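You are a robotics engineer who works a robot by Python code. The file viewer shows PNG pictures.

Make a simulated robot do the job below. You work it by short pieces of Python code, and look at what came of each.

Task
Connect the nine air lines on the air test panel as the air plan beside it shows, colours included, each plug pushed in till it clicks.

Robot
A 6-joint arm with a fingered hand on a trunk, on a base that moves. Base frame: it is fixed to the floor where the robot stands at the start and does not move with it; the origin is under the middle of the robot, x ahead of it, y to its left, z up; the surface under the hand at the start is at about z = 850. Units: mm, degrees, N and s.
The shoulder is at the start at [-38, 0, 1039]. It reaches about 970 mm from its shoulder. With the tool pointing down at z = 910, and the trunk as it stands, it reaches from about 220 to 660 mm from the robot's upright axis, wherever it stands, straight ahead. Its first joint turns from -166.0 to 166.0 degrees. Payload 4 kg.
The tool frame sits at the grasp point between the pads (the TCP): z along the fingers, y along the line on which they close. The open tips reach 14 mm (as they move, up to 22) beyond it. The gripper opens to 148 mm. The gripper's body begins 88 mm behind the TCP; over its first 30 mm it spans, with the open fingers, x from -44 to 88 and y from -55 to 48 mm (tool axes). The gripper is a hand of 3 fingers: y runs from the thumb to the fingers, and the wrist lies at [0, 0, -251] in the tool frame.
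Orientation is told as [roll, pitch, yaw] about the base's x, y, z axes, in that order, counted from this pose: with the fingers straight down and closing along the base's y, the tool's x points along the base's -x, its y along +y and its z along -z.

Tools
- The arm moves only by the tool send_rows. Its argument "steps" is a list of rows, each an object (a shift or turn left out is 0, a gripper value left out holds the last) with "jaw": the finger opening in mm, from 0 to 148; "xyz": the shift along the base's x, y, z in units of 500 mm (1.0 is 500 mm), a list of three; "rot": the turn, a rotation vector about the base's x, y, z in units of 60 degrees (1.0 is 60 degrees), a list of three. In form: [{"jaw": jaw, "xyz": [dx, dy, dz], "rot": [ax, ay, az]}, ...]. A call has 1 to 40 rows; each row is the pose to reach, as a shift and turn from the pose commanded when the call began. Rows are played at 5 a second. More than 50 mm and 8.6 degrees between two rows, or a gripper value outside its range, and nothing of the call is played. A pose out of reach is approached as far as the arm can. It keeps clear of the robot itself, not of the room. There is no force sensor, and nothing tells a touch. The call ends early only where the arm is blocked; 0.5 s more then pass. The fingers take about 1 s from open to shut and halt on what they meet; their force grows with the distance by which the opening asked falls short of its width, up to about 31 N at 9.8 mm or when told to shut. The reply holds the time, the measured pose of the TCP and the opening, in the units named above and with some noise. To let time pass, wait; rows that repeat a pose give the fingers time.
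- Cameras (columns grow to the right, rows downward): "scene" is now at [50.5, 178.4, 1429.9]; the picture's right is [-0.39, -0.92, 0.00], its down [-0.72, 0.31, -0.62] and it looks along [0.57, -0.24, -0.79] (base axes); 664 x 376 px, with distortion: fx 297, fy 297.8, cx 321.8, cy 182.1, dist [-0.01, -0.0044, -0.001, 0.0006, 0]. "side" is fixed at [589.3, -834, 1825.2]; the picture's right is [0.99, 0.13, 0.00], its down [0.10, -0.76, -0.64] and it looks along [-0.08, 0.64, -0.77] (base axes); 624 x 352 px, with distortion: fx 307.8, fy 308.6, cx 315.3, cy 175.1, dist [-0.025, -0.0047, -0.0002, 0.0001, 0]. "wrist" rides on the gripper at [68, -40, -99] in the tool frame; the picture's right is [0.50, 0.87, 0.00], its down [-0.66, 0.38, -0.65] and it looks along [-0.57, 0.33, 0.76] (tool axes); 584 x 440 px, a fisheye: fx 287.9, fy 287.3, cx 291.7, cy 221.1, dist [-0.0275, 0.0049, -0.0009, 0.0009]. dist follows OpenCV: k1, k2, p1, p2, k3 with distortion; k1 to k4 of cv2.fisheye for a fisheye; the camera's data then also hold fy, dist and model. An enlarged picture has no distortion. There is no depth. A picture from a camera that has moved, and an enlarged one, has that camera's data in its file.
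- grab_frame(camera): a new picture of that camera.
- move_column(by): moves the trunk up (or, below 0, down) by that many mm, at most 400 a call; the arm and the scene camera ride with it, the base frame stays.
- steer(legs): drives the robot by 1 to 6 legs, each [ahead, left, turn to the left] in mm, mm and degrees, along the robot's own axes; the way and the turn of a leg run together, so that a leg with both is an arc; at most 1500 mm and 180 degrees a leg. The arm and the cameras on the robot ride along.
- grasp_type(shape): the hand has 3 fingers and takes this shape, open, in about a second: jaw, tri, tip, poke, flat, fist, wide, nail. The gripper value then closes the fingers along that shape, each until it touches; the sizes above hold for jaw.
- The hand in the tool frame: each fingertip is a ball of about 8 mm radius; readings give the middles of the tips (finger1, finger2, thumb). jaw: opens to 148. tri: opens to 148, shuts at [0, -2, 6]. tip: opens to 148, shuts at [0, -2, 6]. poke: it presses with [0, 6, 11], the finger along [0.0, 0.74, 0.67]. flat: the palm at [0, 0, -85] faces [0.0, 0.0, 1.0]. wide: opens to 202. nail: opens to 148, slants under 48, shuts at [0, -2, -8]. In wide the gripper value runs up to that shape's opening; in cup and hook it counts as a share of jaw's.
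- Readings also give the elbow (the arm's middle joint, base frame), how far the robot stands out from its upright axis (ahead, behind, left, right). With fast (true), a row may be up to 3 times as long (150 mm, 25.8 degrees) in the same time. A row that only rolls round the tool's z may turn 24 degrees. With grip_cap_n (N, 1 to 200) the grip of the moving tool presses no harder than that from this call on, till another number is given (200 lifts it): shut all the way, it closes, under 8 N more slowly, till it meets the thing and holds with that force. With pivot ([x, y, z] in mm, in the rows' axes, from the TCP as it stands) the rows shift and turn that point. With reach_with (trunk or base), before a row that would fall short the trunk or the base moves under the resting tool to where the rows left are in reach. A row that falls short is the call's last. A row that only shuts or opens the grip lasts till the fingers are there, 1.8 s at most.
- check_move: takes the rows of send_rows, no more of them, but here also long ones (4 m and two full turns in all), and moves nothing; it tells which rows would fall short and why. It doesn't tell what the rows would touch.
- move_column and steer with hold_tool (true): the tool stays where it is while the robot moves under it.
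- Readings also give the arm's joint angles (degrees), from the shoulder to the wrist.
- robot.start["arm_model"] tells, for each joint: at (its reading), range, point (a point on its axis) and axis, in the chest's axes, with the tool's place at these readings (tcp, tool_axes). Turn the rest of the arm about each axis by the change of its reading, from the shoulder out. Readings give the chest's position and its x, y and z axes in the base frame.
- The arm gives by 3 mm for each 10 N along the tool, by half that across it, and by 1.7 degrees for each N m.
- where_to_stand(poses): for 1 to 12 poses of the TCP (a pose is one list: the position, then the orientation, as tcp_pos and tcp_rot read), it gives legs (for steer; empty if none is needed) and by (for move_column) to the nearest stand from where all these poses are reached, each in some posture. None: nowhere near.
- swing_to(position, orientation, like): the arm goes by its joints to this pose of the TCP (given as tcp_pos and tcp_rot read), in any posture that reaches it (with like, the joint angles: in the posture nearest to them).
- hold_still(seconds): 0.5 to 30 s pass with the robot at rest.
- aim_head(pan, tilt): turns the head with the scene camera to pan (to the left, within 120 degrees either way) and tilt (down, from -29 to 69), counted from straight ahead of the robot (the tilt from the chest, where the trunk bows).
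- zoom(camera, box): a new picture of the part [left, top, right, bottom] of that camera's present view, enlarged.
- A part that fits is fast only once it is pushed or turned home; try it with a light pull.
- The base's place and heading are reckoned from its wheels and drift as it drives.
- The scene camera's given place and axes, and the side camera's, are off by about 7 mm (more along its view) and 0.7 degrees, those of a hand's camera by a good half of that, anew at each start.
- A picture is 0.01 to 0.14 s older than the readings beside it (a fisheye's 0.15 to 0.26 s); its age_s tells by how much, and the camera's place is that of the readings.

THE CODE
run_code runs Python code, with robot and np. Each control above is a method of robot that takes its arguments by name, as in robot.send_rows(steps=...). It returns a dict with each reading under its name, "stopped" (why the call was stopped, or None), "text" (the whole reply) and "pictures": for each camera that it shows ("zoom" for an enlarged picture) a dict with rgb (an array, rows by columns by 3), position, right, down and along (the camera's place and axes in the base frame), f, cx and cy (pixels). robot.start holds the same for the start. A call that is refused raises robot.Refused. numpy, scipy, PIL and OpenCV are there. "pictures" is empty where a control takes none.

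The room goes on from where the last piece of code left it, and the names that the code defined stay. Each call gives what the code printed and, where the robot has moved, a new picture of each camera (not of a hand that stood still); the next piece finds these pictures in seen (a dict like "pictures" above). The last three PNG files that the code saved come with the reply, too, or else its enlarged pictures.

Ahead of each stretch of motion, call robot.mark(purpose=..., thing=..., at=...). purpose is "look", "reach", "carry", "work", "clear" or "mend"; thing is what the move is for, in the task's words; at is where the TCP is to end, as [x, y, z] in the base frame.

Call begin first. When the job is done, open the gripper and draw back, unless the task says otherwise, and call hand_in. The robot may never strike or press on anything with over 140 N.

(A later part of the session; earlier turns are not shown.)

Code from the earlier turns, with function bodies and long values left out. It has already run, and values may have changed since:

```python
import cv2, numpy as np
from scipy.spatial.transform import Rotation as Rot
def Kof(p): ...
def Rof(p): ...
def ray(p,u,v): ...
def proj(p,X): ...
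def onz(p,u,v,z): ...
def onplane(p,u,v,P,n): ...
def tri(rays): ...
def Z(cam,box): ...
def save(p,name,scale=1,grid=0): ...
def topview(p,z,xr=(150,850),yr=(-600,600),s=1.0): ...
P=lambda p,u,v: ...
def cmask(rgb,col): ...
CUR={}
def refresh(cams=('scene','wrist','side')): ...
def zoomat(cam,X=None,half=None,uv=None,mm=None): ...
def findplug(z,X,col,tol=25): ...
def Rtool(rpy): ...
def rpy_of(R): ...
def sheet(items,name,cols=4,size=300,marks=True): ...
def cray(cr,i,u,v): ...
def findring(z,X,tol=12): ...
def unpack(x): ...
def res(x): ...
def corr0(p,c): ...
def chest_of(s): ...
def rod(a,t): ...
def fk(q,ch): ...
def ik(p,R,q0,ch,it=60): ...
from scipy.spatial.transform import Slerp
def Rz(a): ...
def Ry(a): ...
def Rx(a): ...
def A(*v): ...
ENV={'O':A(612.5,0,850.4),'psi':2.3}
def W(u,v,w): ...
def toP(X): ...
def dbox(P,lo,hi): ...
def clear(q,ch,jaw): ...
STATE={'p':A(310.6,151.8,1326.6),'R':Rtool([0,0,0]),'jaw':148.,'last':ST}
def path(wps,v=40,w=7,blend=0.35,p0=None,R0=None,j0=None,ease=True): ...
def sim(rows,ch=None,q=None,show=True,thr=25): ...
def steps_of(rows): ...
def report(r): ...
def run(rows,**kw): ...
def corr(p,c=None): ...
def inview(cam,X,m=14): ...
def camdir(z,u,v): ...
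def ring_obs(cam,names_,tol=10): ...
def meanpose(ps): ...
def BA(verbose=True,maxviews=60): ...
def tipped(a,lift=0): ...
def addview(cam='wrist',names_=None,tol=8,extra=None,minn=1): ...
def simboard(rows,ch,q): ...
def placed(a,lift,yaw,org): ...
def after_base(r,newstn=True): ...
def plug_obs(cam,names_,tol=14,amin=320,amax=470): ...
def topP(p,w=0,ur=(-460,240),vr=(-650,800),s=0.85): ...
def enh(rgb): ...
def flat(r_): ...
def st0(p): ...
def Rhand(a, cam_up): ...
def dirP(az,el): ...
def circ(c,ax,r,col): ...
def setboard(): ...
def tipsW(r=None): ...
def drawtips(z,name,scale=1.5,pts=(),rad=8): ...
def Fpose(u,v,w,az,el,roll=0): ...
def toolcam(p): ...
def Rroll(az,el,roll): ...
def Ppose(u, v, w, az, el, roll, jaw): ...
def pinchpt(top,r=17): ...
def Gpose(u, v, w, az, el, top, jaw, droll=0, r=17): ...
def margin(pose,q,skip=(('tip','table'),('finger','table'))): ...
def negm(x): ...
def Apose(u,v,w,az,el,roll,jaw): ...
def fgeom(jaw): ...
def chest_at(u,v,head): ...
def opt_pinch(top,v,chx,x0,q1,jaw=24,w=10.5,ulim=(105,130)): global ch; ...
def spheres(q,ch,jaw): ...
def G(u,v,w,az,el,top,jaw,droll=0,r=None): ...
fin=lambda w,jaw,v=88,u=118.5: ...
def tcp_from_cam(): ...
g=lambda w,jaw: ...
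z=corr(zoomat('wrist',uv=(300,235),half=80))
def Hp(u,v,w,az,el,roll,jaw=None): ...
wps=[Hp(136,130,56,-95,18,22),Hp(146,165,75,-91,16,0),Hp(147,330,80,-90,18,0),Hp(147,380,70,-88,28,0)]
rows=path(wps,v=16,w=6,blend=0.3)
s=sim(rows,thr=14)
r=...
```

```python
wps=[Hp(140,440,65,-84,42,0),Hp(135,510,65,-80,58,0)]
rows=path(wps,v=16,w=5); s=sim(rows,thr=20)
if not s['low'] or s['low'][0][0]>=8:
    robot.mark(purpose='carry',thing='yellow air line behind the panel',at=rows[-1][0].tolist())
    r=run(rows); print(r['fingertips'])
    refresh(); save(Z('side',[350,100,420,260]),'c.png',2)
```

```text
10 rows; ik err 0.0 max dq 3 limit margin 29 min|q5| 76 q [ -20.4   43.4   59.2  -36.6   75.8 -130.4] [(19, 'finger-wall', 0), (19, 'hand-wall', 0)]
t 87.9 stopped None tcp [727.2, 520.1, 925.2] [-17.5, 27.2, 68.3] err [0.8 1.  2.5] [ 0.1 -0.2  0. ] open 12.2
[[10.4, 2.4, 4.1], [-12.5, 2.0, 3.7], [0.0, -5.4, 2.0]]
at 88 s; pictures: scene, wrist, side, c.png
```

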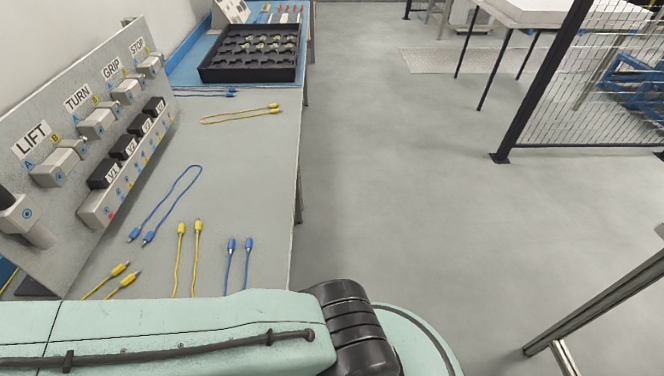

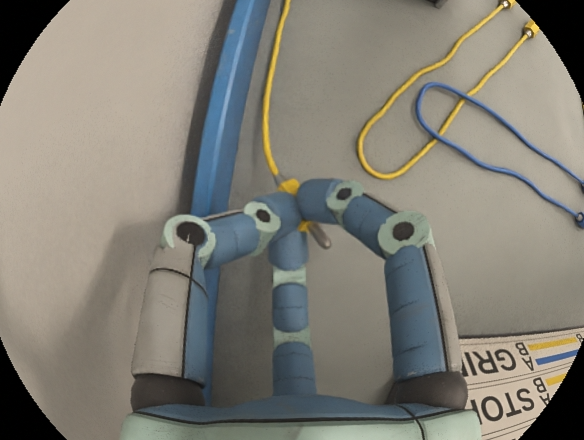

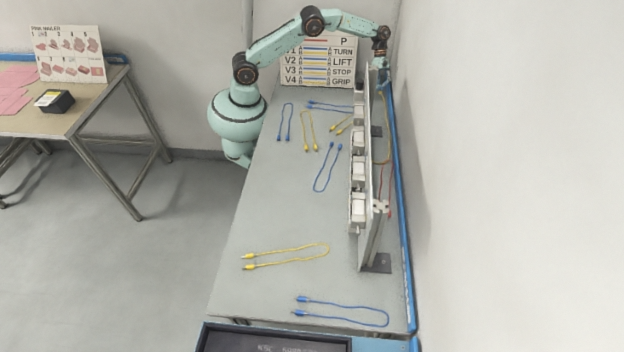

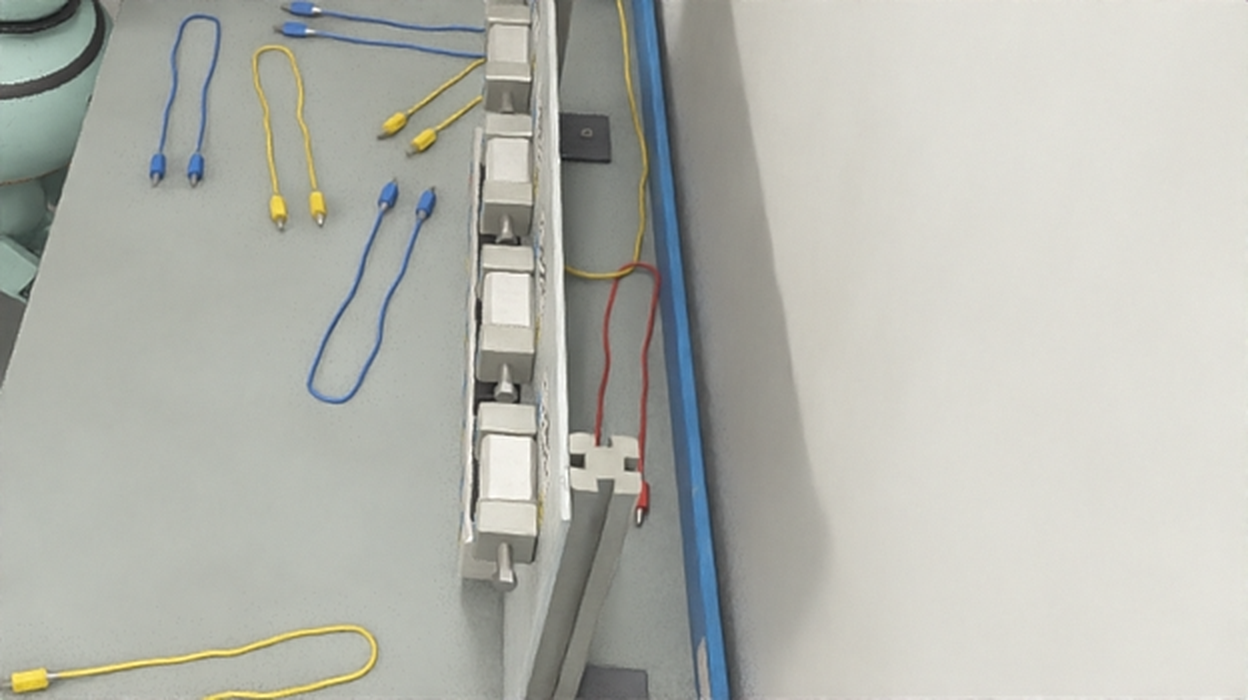

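```python
wps=[Hp(130,600,60,-76,72,0)]
rows=path(wps,v=14,w=5); s=sim(rows,thr=20)
if not s['low'] or s['low'][0][0]>=8:
    robot.mark(purpose='carry',thing='yellow air line behind the panel',at=rows[-1][0].tolist())
    r=run(rows); print(r['fingertips'])
    refresh(); save(Z('side',[350,110,420,200]),'c.png',2)
```

```text
8 rows; ik err 0.0 max dq 2 limit margin 35 min|q5| 75 q [ -23.3   44.6   53.6  -22.8   75.4 -137. ] []
t 90.1 stopped None tcp [718.0, 606.6, 920.9] [-9.2, 15.3, 75.3] err [ 0.3 -0.9  3. ] [ 0.2 -0.  -0. ] open 12.2
[[10.4, 2.4, 4.1], [-12.5, 2.0, 3.7], [0.0, -5.4, 2.0]]
at 90 s; pictures: scene, wrist, side, c.png
```

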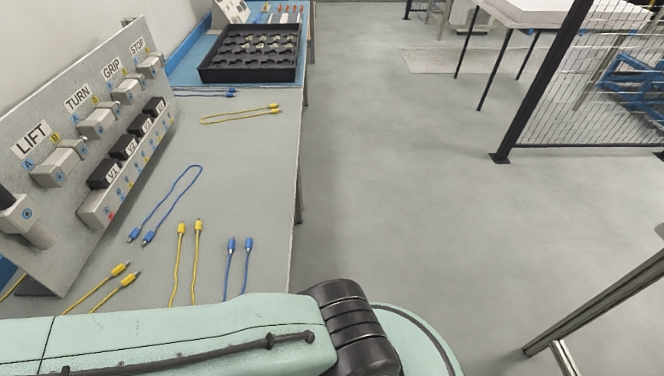

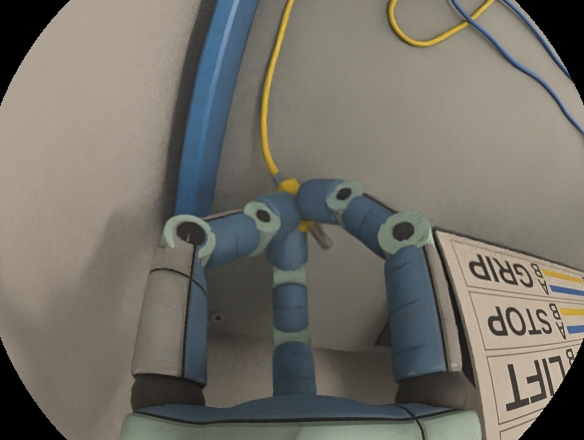

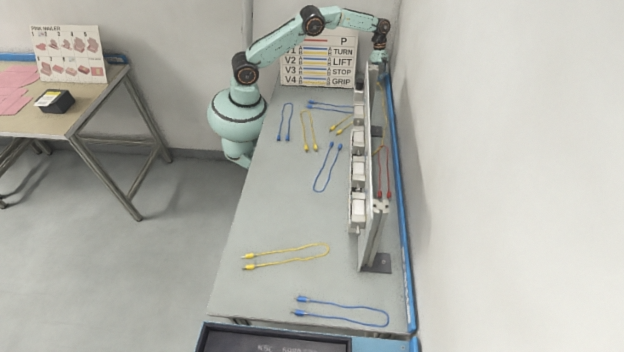

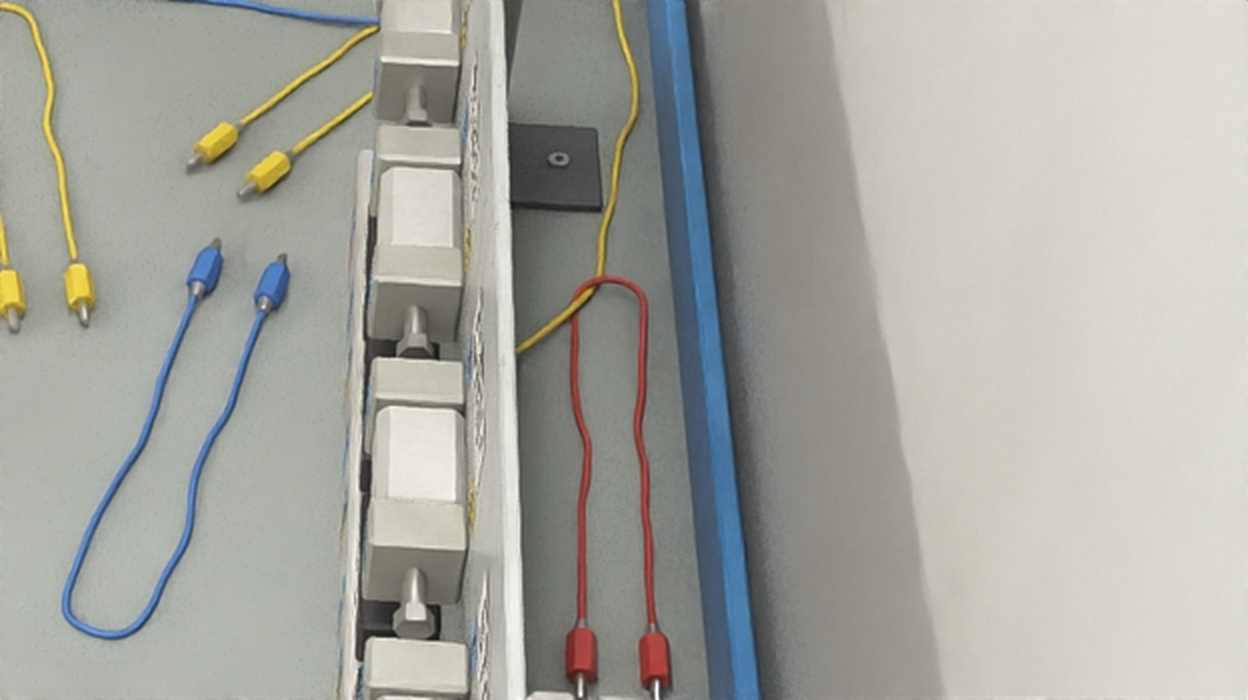

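```python
wps=[Hp(118,690,70,-70,80,0)]
rows=path(wps,v=14,w=5); s=sim(rows,thr=30)
wps=[Hp(118,690,70,-62,84,0)]
rows=path(wps,v=14,w=5); s=sim(rows,thr=30)
if s['err']<1 and (not s['low'] or s['low'][0][0]>=12):
    robot.mark(purpose='carry',thing='yellow air line behind the panel',at=rows[-1][0].tolist())
    r=run(rows); print(r['fingertips'])
    refresh(); save(Z('side',[350,100,420,190]),'c.png',2)
```

```text
8 rows; ik err 0.0 max dq 1 limit margin 31 min|q5| 76 q [ -28.3   47.5   45.5  -15.2   79.  -141.5] [(13, 'drum-wallL', 7), (24, 'fore-board', 6)]
8 rows; ik err 0.0 max dq 2 limit margin 20 min|q5| 75 q [ -26.8   46.1   47.6  -11.    76.6 -151.6] [(30, 'drum-wallL', 7)]
t 92.1 stopped None tcp [702.4, 697.2, 928.2] [-3.3, 5.2, 90.5] err [0.4 0.7 0.5] [-0.  -0.3  0.1] open 12.1
[[10.2, 2.6, 4.2], [-12.5, 2.0, 3.7], [0.0, -5.4, 2.0]]
at 92 s; pictures: scene, wrist, side, c.png
```

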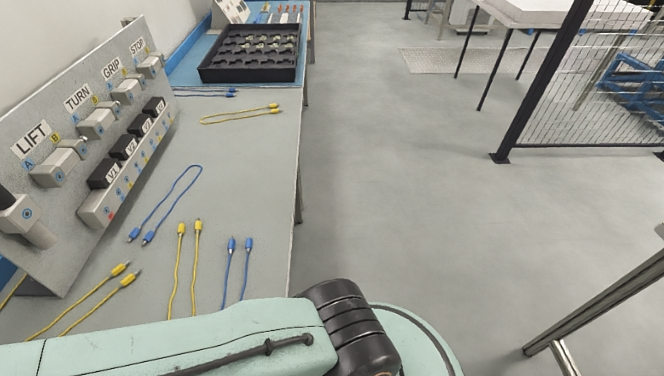

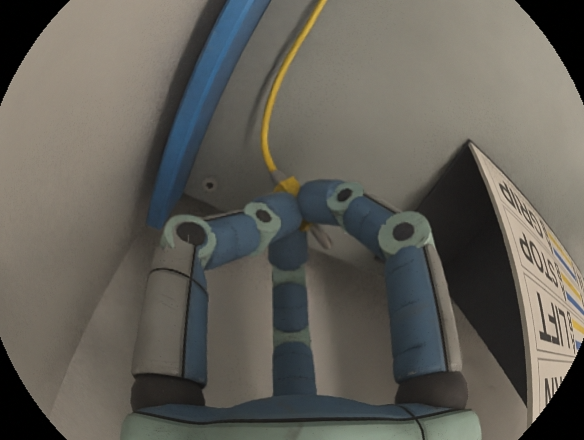

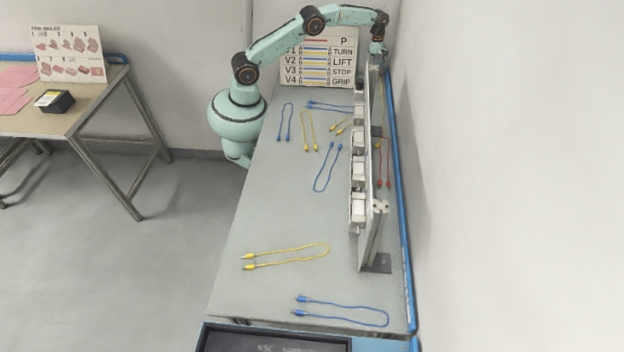

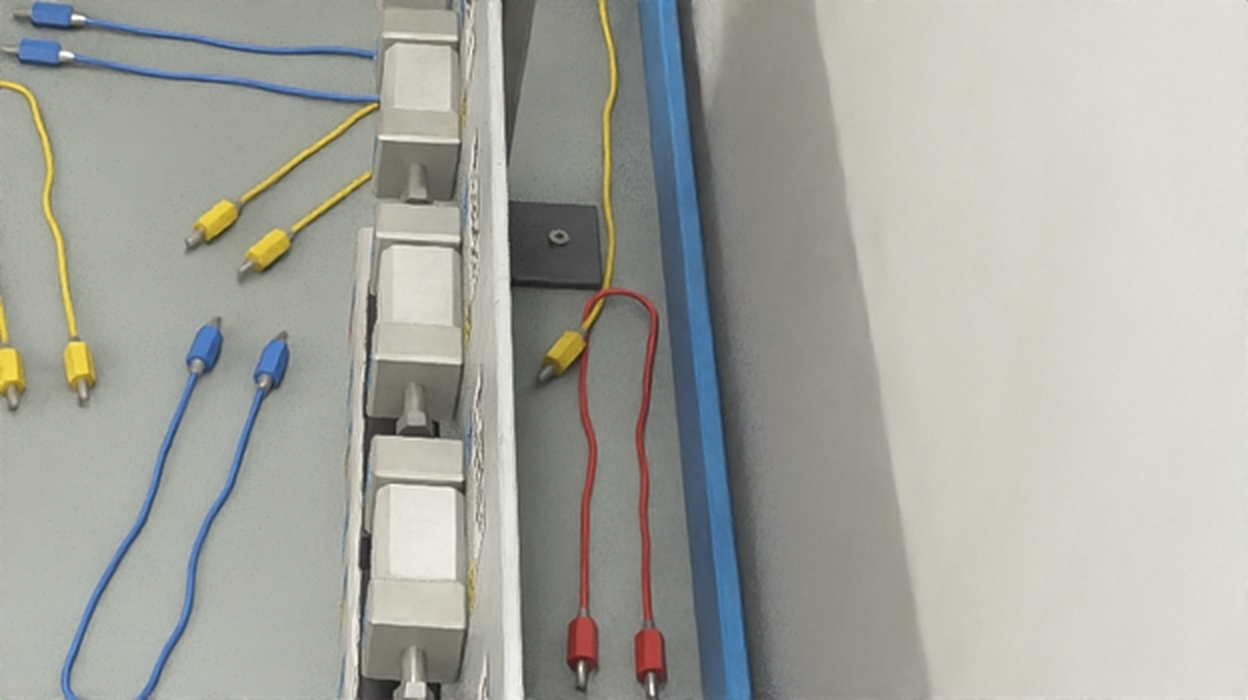

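```python
wps=[Hp(125,685,200,-42,72,0),Hp(120,672,330,-28,55,0)]
rows=path(wps,v=18,w=5); s=sim(rows,thr=30)
if s['err']<1 and (not s['low'] or s['low'][0][0]>=12):
    robot.mark(purpose='carry',thing='yellow air line behind the panel',at=rows[-1][0].tolist())
    r=run(rows); print(r['fingertips'])
    refresh(); save(Z('side',[350,90,420,180]),'c.png',2)
```

```text
16 rows; ik err 25.2 max dq 2 limit margin 0 min|q5| 77 q [ -36.9   25.9   50.6  -37.2   78.3 -172. ] [(1, 'drum-wallL', 11), (24, 'hand-wallL', 11)]
at 92 s; pictures: none, as the robot has not moved
```

```python
wps=[Hp(128,688,190,-15,75,50),Hp(125,680,330,0,55,70)]
rows=path(wps,v=18,w=5); s=sim(rows,thr=40)
if s['err']<1 and (not s['low'] or s['low'][0][0]>=15):
    robot.mark(purpose='carry',thing='yellow air line behind the panel',at=rows[-1][0].tolist())
    r=run(rows); print(r['fingertips'])
    refresh(); save(Z('side',[350,90,420,180]),'c.png',2)
```

```text
16 rows; ik err 0.0 max dq 2 limit margin 21 min|q5| 59 q [ -31.4   16.8   64.4  -23.9   59.5 -136.4] [(30, 'drum-wallL', 0), (37, 'fore-board', 0)]
t 95.8 stopped None tcp [705.9, 687.2, 1191.8] [-34.8, -5.8, 84.4] err [0.3 1.6 3.1] [ 0.1 -0.2  0. ] open 11.6
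[[10.1, 5.0, 3.5], [-10.3, 2.0, 4.5], [0.4, -5.5, 2.2]]
at 96 s; pictures: scene, wrist, side, c.png
```

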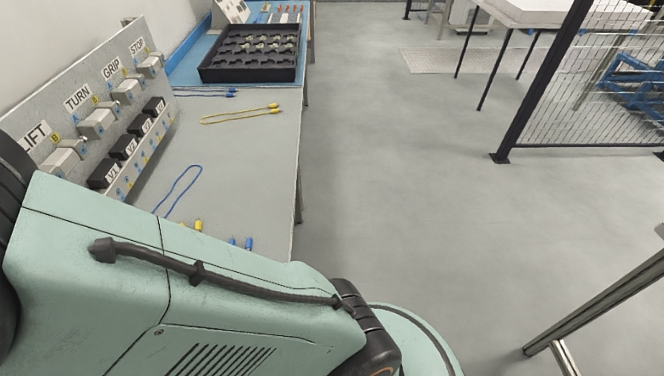

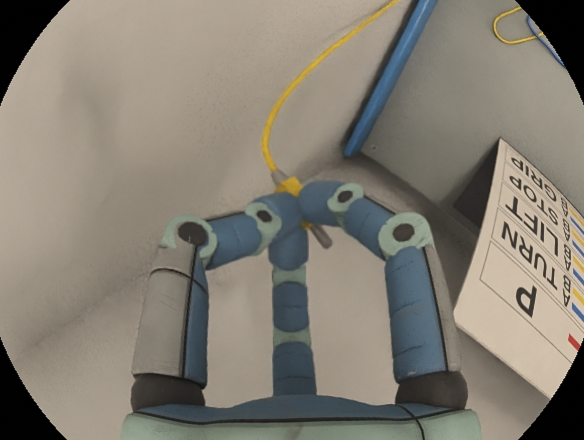

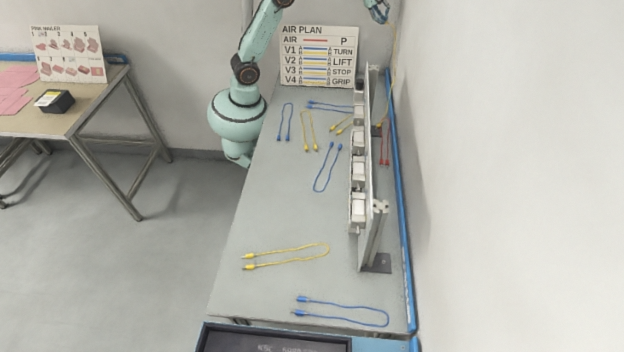

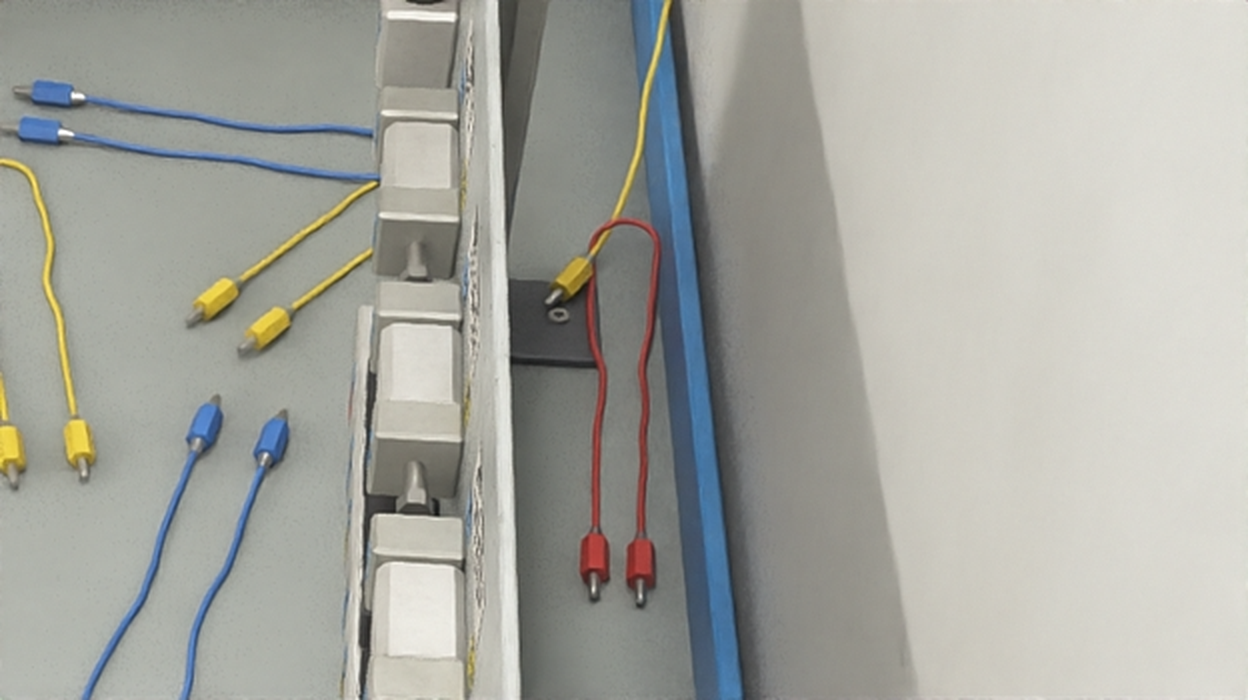

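```python
wps=[Hp(110,695,470,3,35,75),Hp(95,700,560,5,22,78)]
rows=path(wps,v=18,w=5); s=sim(rows,thr=40)
if s['err']<1 and (not s['low'] or s['low'][0][0]>=15):
    robot.mark(purpose='carry',thing='yellow and red air lines',at=rows[-1][0].tolist())
    r=run(rows); print(r['fingertips'])
    refresh(); save(Z('side',[345,40,425,160]),'c.png',2)
```

```text
14 rows; ik err 0.0 max dq 2 limit margin 36 min|q5| 47 q [ -42.1    2.4   66.8  -50.    47.2 -116.4] []
t 99.2 stopped None tcp [673.3, 703.9, 1418.9] [-66.9, -16.7, 90.4] err [2.3 0.8 1.6] [ 0.   0.1 -0.2] open 11.4
[[10.1, 5.0, 3.5], [-10.7, 0.7, 4.1], [0.4, -5.5, 2.2]]
at 99 s; pictures: scene, wrist, side, c.png
```

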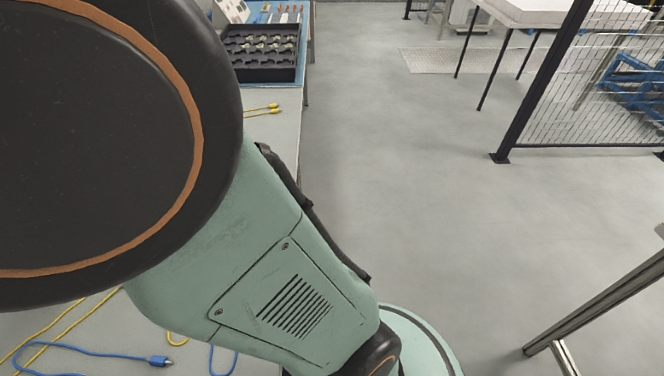

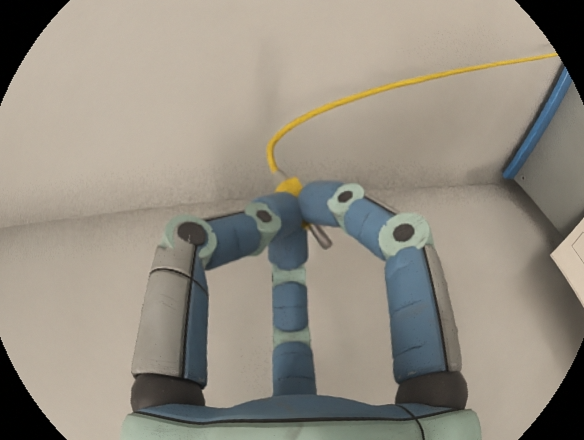

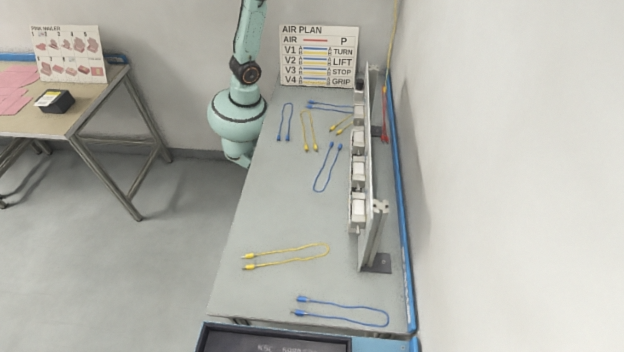

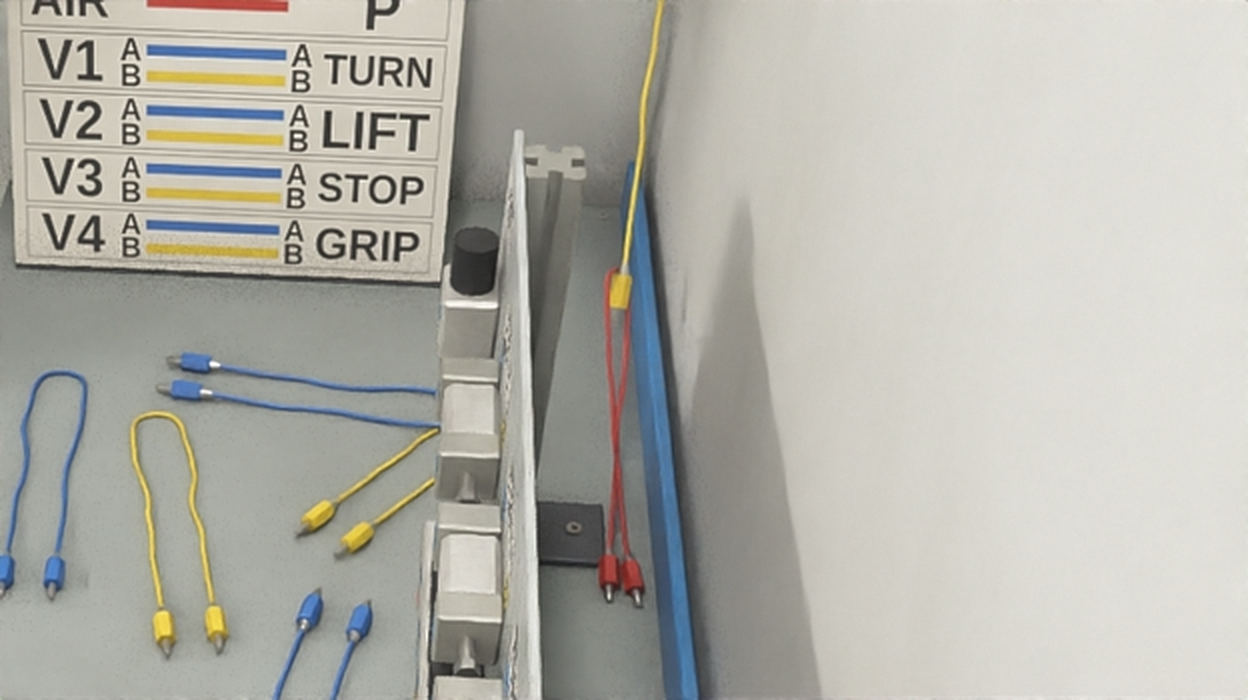

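```python
wps=[Hp(85,712,715,8,4,80)]
rows=path(wps,v=16,w=4); s=sim(rows,thr=40)
if s['err']<1 and (not s['low'] or s['low'][0][0]>=15):
    robot.mark(purpose='carry',thing='yellow and red air lines',at=rows[-1][0].tolist())
    r=run(rows); print(r['fingertips'])
    refresh(); save(Z('side',[345,20,425,150]),'c.png',2)
```

```text
11 rows; ik err 0.0 max dq 2 limit margin 47 min|q5| 44 q [ -46.3    5.2   49.3  -56.9   43.9 -118.6] []
t 101.9 stopped None tcp [659.5, 714.9, 1571.9] [-85.8, -20.0, 99.0] err [0.5 0.8 1.2] [ 0.1 -0.  -0.1] open 9.3
[[10.4, 6.3, 4.5], [-10.2, 6.1, 4.5], [-0.3, -11.4, 5.9]]
at 102 s; pictures: scene, wrist, side, c.png
```

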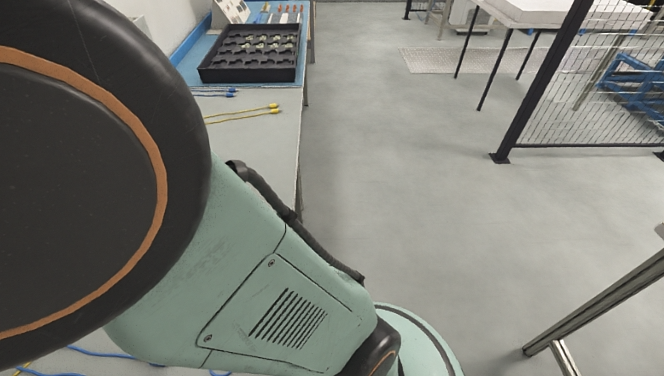

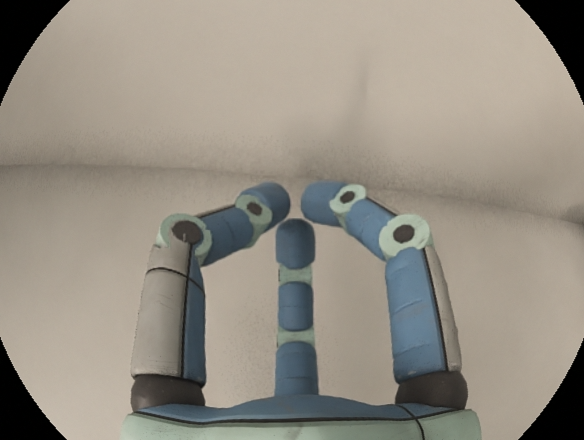

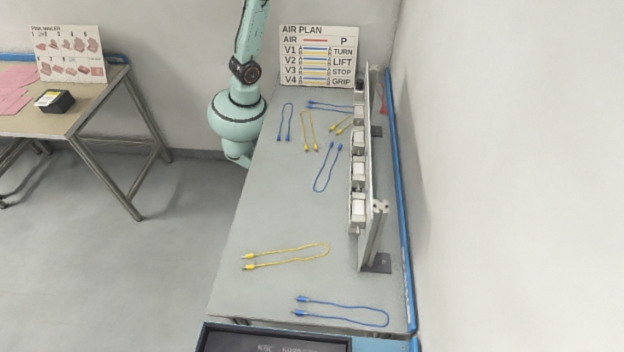

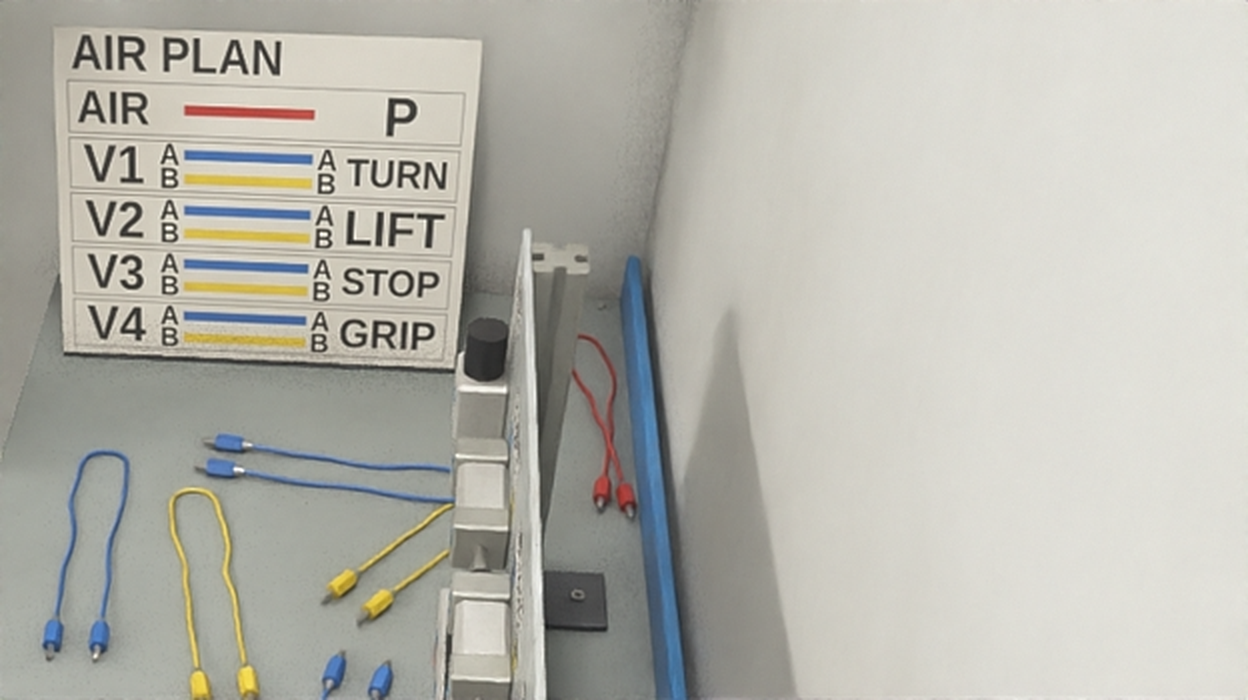

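```python
robot.mark(purpose='look',thing='fallen yellow air line',at=W(60,520,330).tolist())
rows=path([Hp(70,620,520,0,45,40,30),Hp(70,540,330,0,80,0,30)],v=35,w=7); s=sim(rows,thr=40)
rows=path([Hp(70,620,520,0,45,80,30),Hp(70,560,330,0,80,80,30)],v=35,w=7); s=sim(rows,thr=40)
r=run(rows)
r=robot.aim_head(pan=-25,tilt=48); STATE['last']=r; print(r['stands out'])
```

```text
17 rows; ik err 297.5 max dq 9 limit margin 0 min|q5| 45 q [ -14.4   18.    54.    -4.6   87.9 -172. ] []
13 rows; ik err 0.0 max dq 5 limit margin 25 min|q5| 46 q [ -16.1   19.1   52.3   -5.2   88.7 -147.2] []
t 105.6 stopped None tcp [659.5, 564.8, 1186.3] [-9.2, -3.6, 72.8] err [ 0.6  2.1 -1.8] [ 0.2  0.1 -0. ] open 29.1
[602.0, 311.0, 357.0, 260.0]
at 107 s; pictures: scene, wrist, side
```

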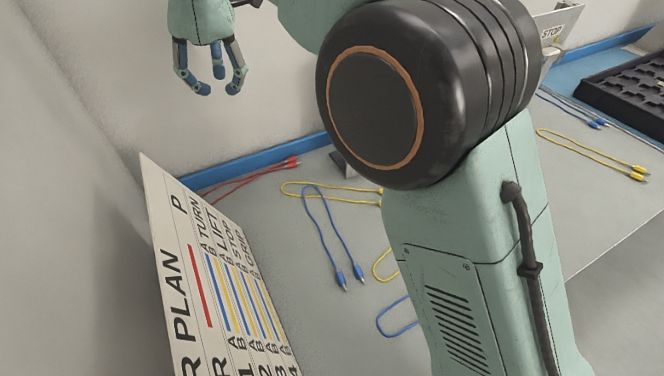

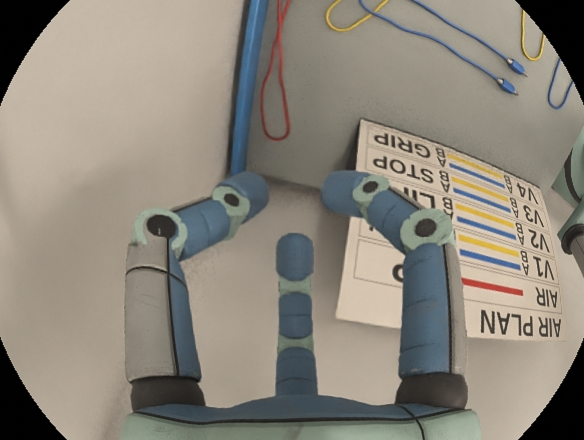

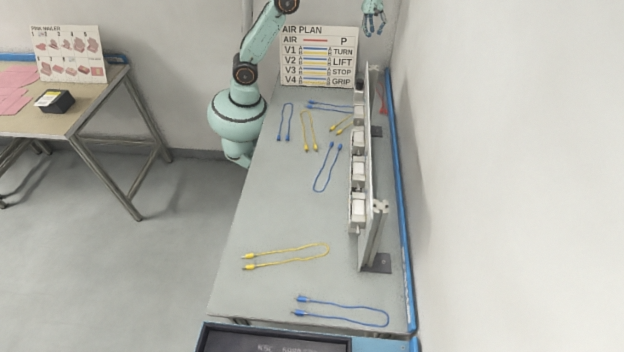

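```python
refresh()
save(Z('wrist',[210,80,400,240]),'a.png',1.5); save(Z('side',[260,10,420,110]),'b.png',1.7); save(Z('side',[150,100,300,300]),'c.png',1.5)
for c in CUR:
    m=cmask(CUR[c]['rgb'],'y'); n,l,st,ce=cv2.connectedComponentsWithStats(cv2.dilate(m.astype(np.uint8),np.ones((5,5)))); print(c,[(tuple(s[:4])) for s in st[1:].tolist()])
```

```text
scene [(552, 36, 7, 8), (535, 131, 11, 9), (547, 138, 5, 5), (562, 144, 10, 7), (583, 146, 5, 5), (594, 150, 7, 6), (608, 156, 7, 6), (597, 160, 12, 8), (628, 165, 20, 19), (298, 181, 10, 5), (347, 187, 18, 6), (377, 187, 8, 10), (284, 192, 16, 7), (343, 199, 24, 6), (213, 257, 28, 77), (231, 268, 28, 70), (371, 271, 19, 13), (255, 300, 5, 5), (259, 311, 14, 29), (278, 330, 5, 5)]
wrist [(323, 0, 67, 34), (519, 8, 29, 55), (446, 153, 57, 27), (450, 175, 60, 28), (454, 202, 62, 27), (457, 233, 64, 25)]
side [(47, 91, 13, 5), (330, 125, 13, 11), (303, 144, 6, 8), (312, 144, 6, 6), (245, 253, 10, 7), (244, 263, 12, 8)]
at 107 s; pictures: a.png, b.png, c.png
```

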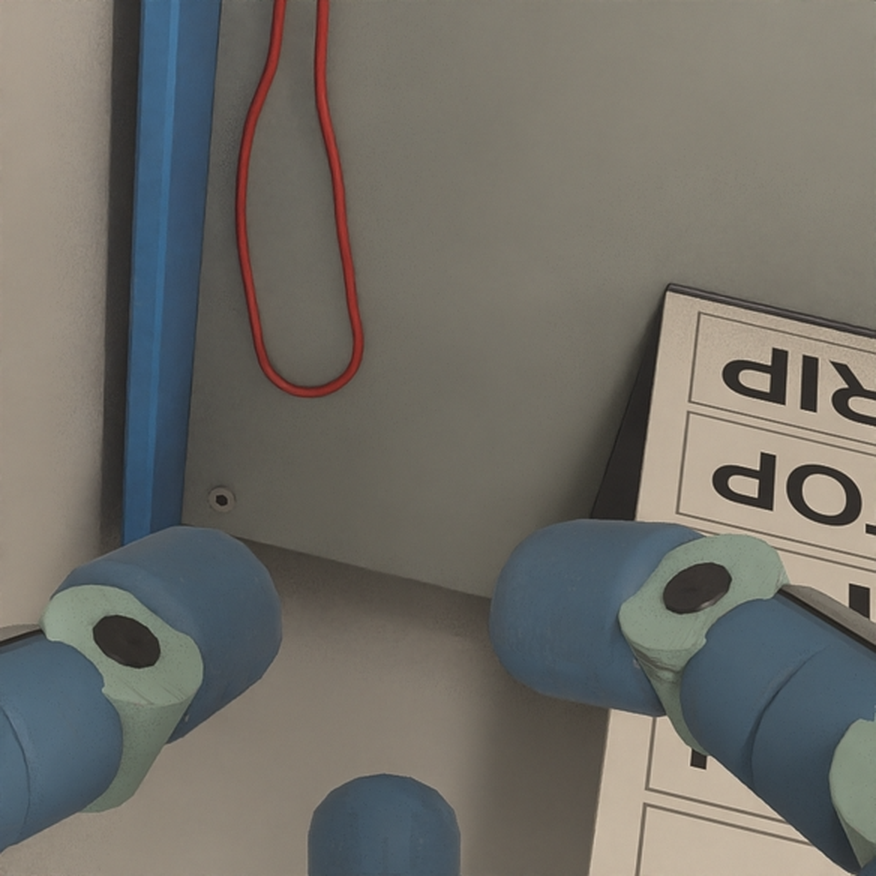

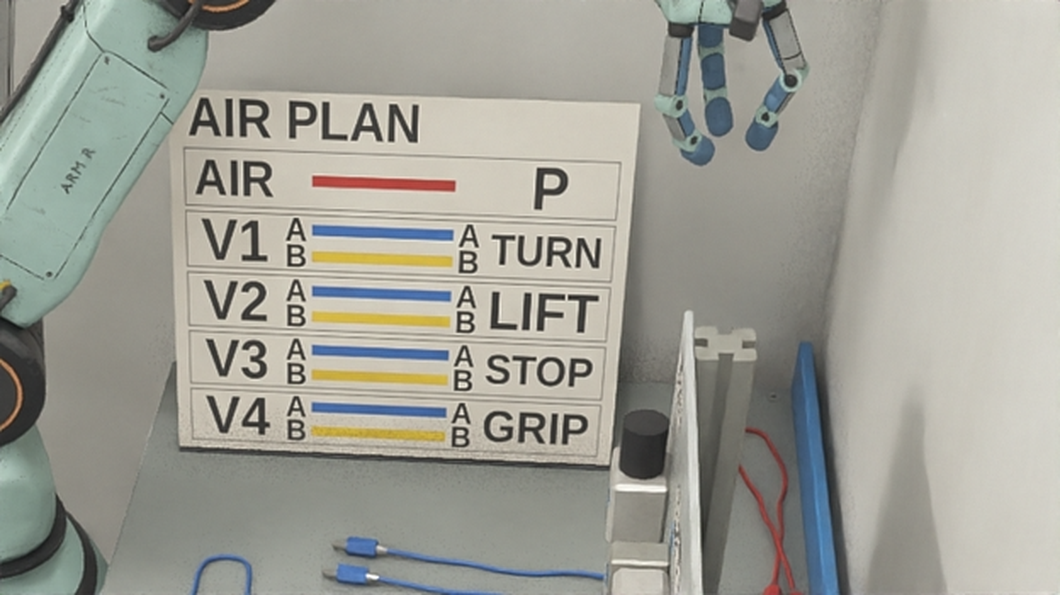

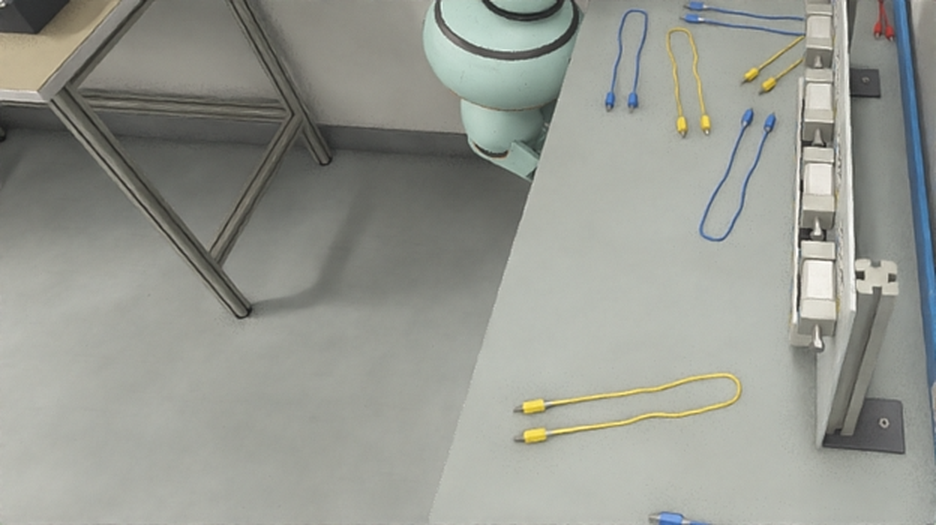

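```python
Rk=Rhand(dirP(75,82),Rz(ENV['psi'])@A(0.15,1,0))
camP=W(105,768,400); pk=camP-Rk@A(74,-46,-102)
mid=Slerp([0,1],Rot.from_matrix([STATE['R'],Rk]))
Rm=Rhand(dirP(20,82),Rz(ENV['psi'])@A(1,0,0))
for Rm in (Rhand(dirP(20,82),Rz(ENV['psi'])@A(1,0,0)),Rhand(dirP(20,82),Rz(ENV['psi'])@A(-1,0,0))):
    rows=path([(W(80,620,330),Rm),(pk,Rk)],v=30,w=8); s=sim(rows,thr=30)
    if s['err']<1: break
print(toP(pk))
```

```text
22 rows; ik err 666.3 max dq 10 limit margin 0 min|q5| 89 q [ -24.5   46.    11.9    2.5  107.5 -172. ] []
26 rows; ik err 3.9 max dq 11 limit margin 0 min|q5| 89 q [-24.6  48.3   7.    2.2 109.9  60.9] [(18, 'cam-wallL', 25)]
[ 98.9 696.  287. ]
at 107 s; pictures: none, as the robot has not moved
```

```python
camP=W(100,768,270); pk=camP-Rk@A(74,-46,-102)
rows=path([(W(80,610,280),Rhand(dirP(20,82),Rz(ENV['psi'])@A(-1,0,0))),(W(90,665,220),Rhand(dirP(60,82),Rz(ENV['psi'])@A(-0.3,1,0))),(pk,Rk)],v=30,w=8); s=sim(rows,thr=30)
if s['err']<1 and (not s['low'] or s['low'][0][0]>=12):
    robot.mark(purpose='look',thing='fallen yellow air line',at=pk.tolist())
    r=run(rows); refresh()
    z=Z('wrist',[170,0,420,150]); save(np.clip((z['rgb']/255.)**0.6*270,0,255).astype(np.uint8),'a.png',1.7)
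```

```text
26 rows; ik err 0.0 max dq 8 limit margin 26 min|q5| 75 q [-23.8  34.3  56.4   2.3  75.   58.7] [(17, 'cam-wallL', 25), (20, 'finger-board', 22)]
t 113.3 stopped None tcp [676.6, 702.3, 1008.4] [-3.1, 7.3, -126.0] err [ 2.6  1.5 -0.1] [-0.1 -0.1  0.1] open 29.1
at 113 s; pictures: scene, wrist, side, a.png
```

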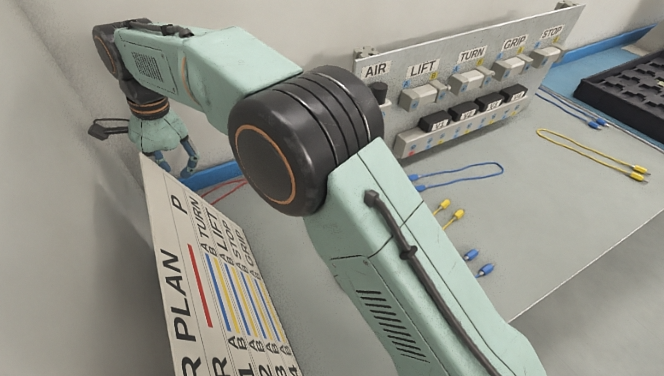

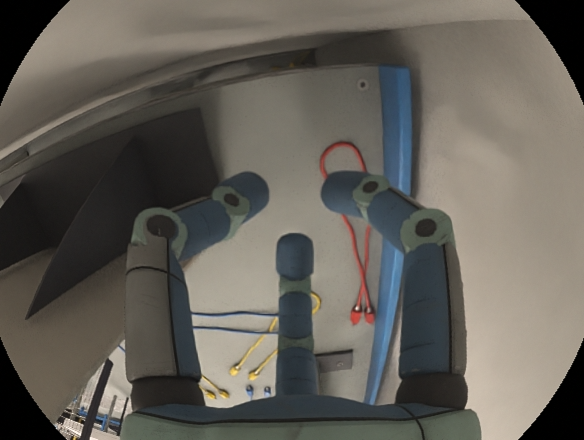

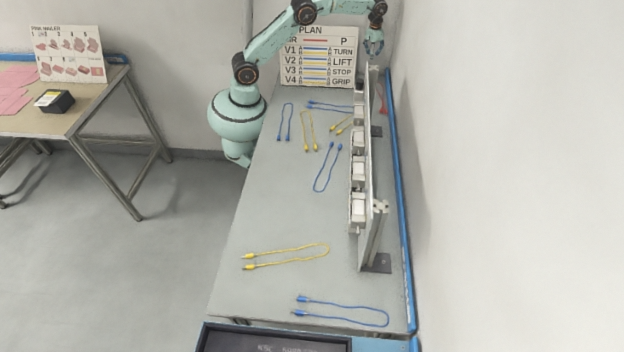

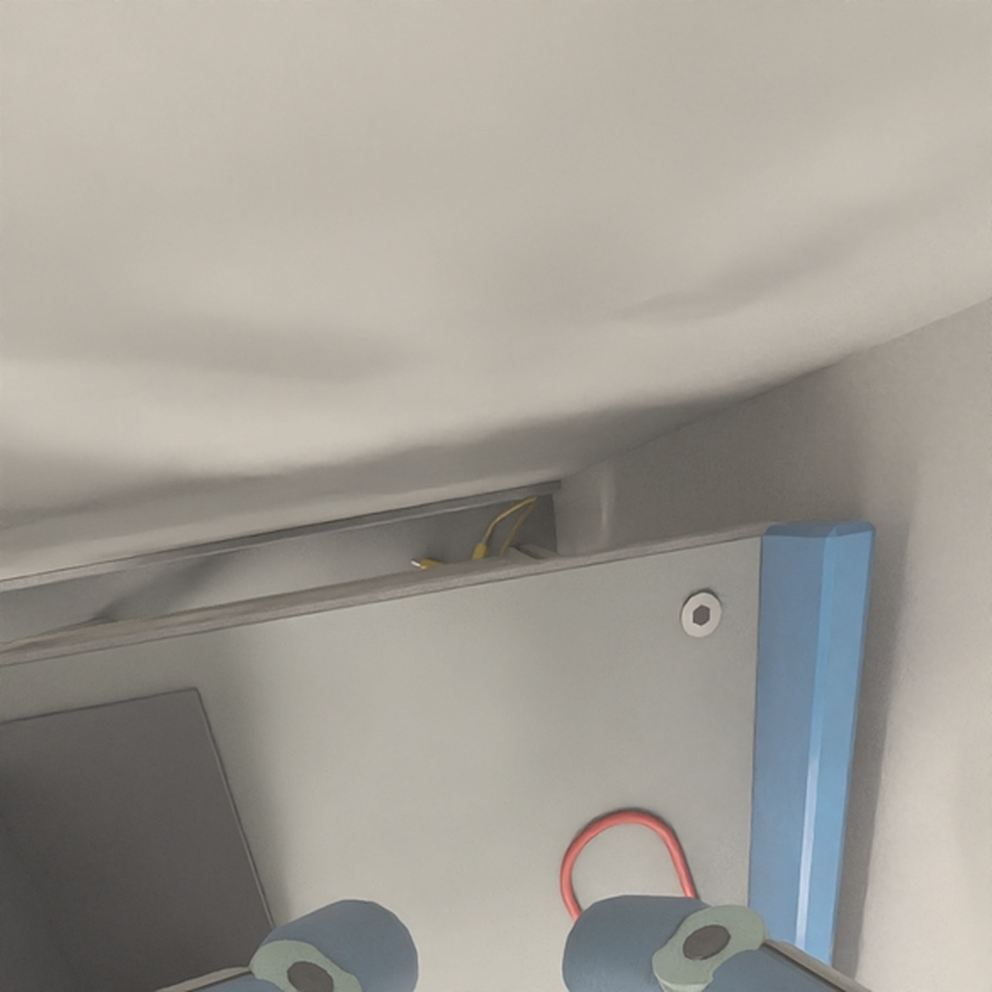

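```python
z=corr(Z('wrist',[255,30,330,95]),'wrist'); im=np.clip((z['rgb']/255.)**0.55*300,0,255).astype(np.uint8); save(im,'a.png',1.5)
z2=dict(z); z2['rgb']=im; topP(z2,w=-846,ur=(-120,240),vr=(600,830),s=2.5).save('b.png')
for u in(0,-100,-200):
    p=W(u,700,-835)
    for el in(40,60):
        print(u,el,robot.where_to_stand(poses=[p.tolist()+rpy_of(Rroll(20,el,0)).tolist()])['text'].replace('\n',' '))
```

```text
0 40 legs: None by: None
0 60 legs: None by: None
-100 40 legs: None by: None
-100 60 legs: None by: None
-200 40 legs: None by: None
-200 60 legs: None by: None
at 113 s; pictures: scene, wrist, side, a.png, b.png
```

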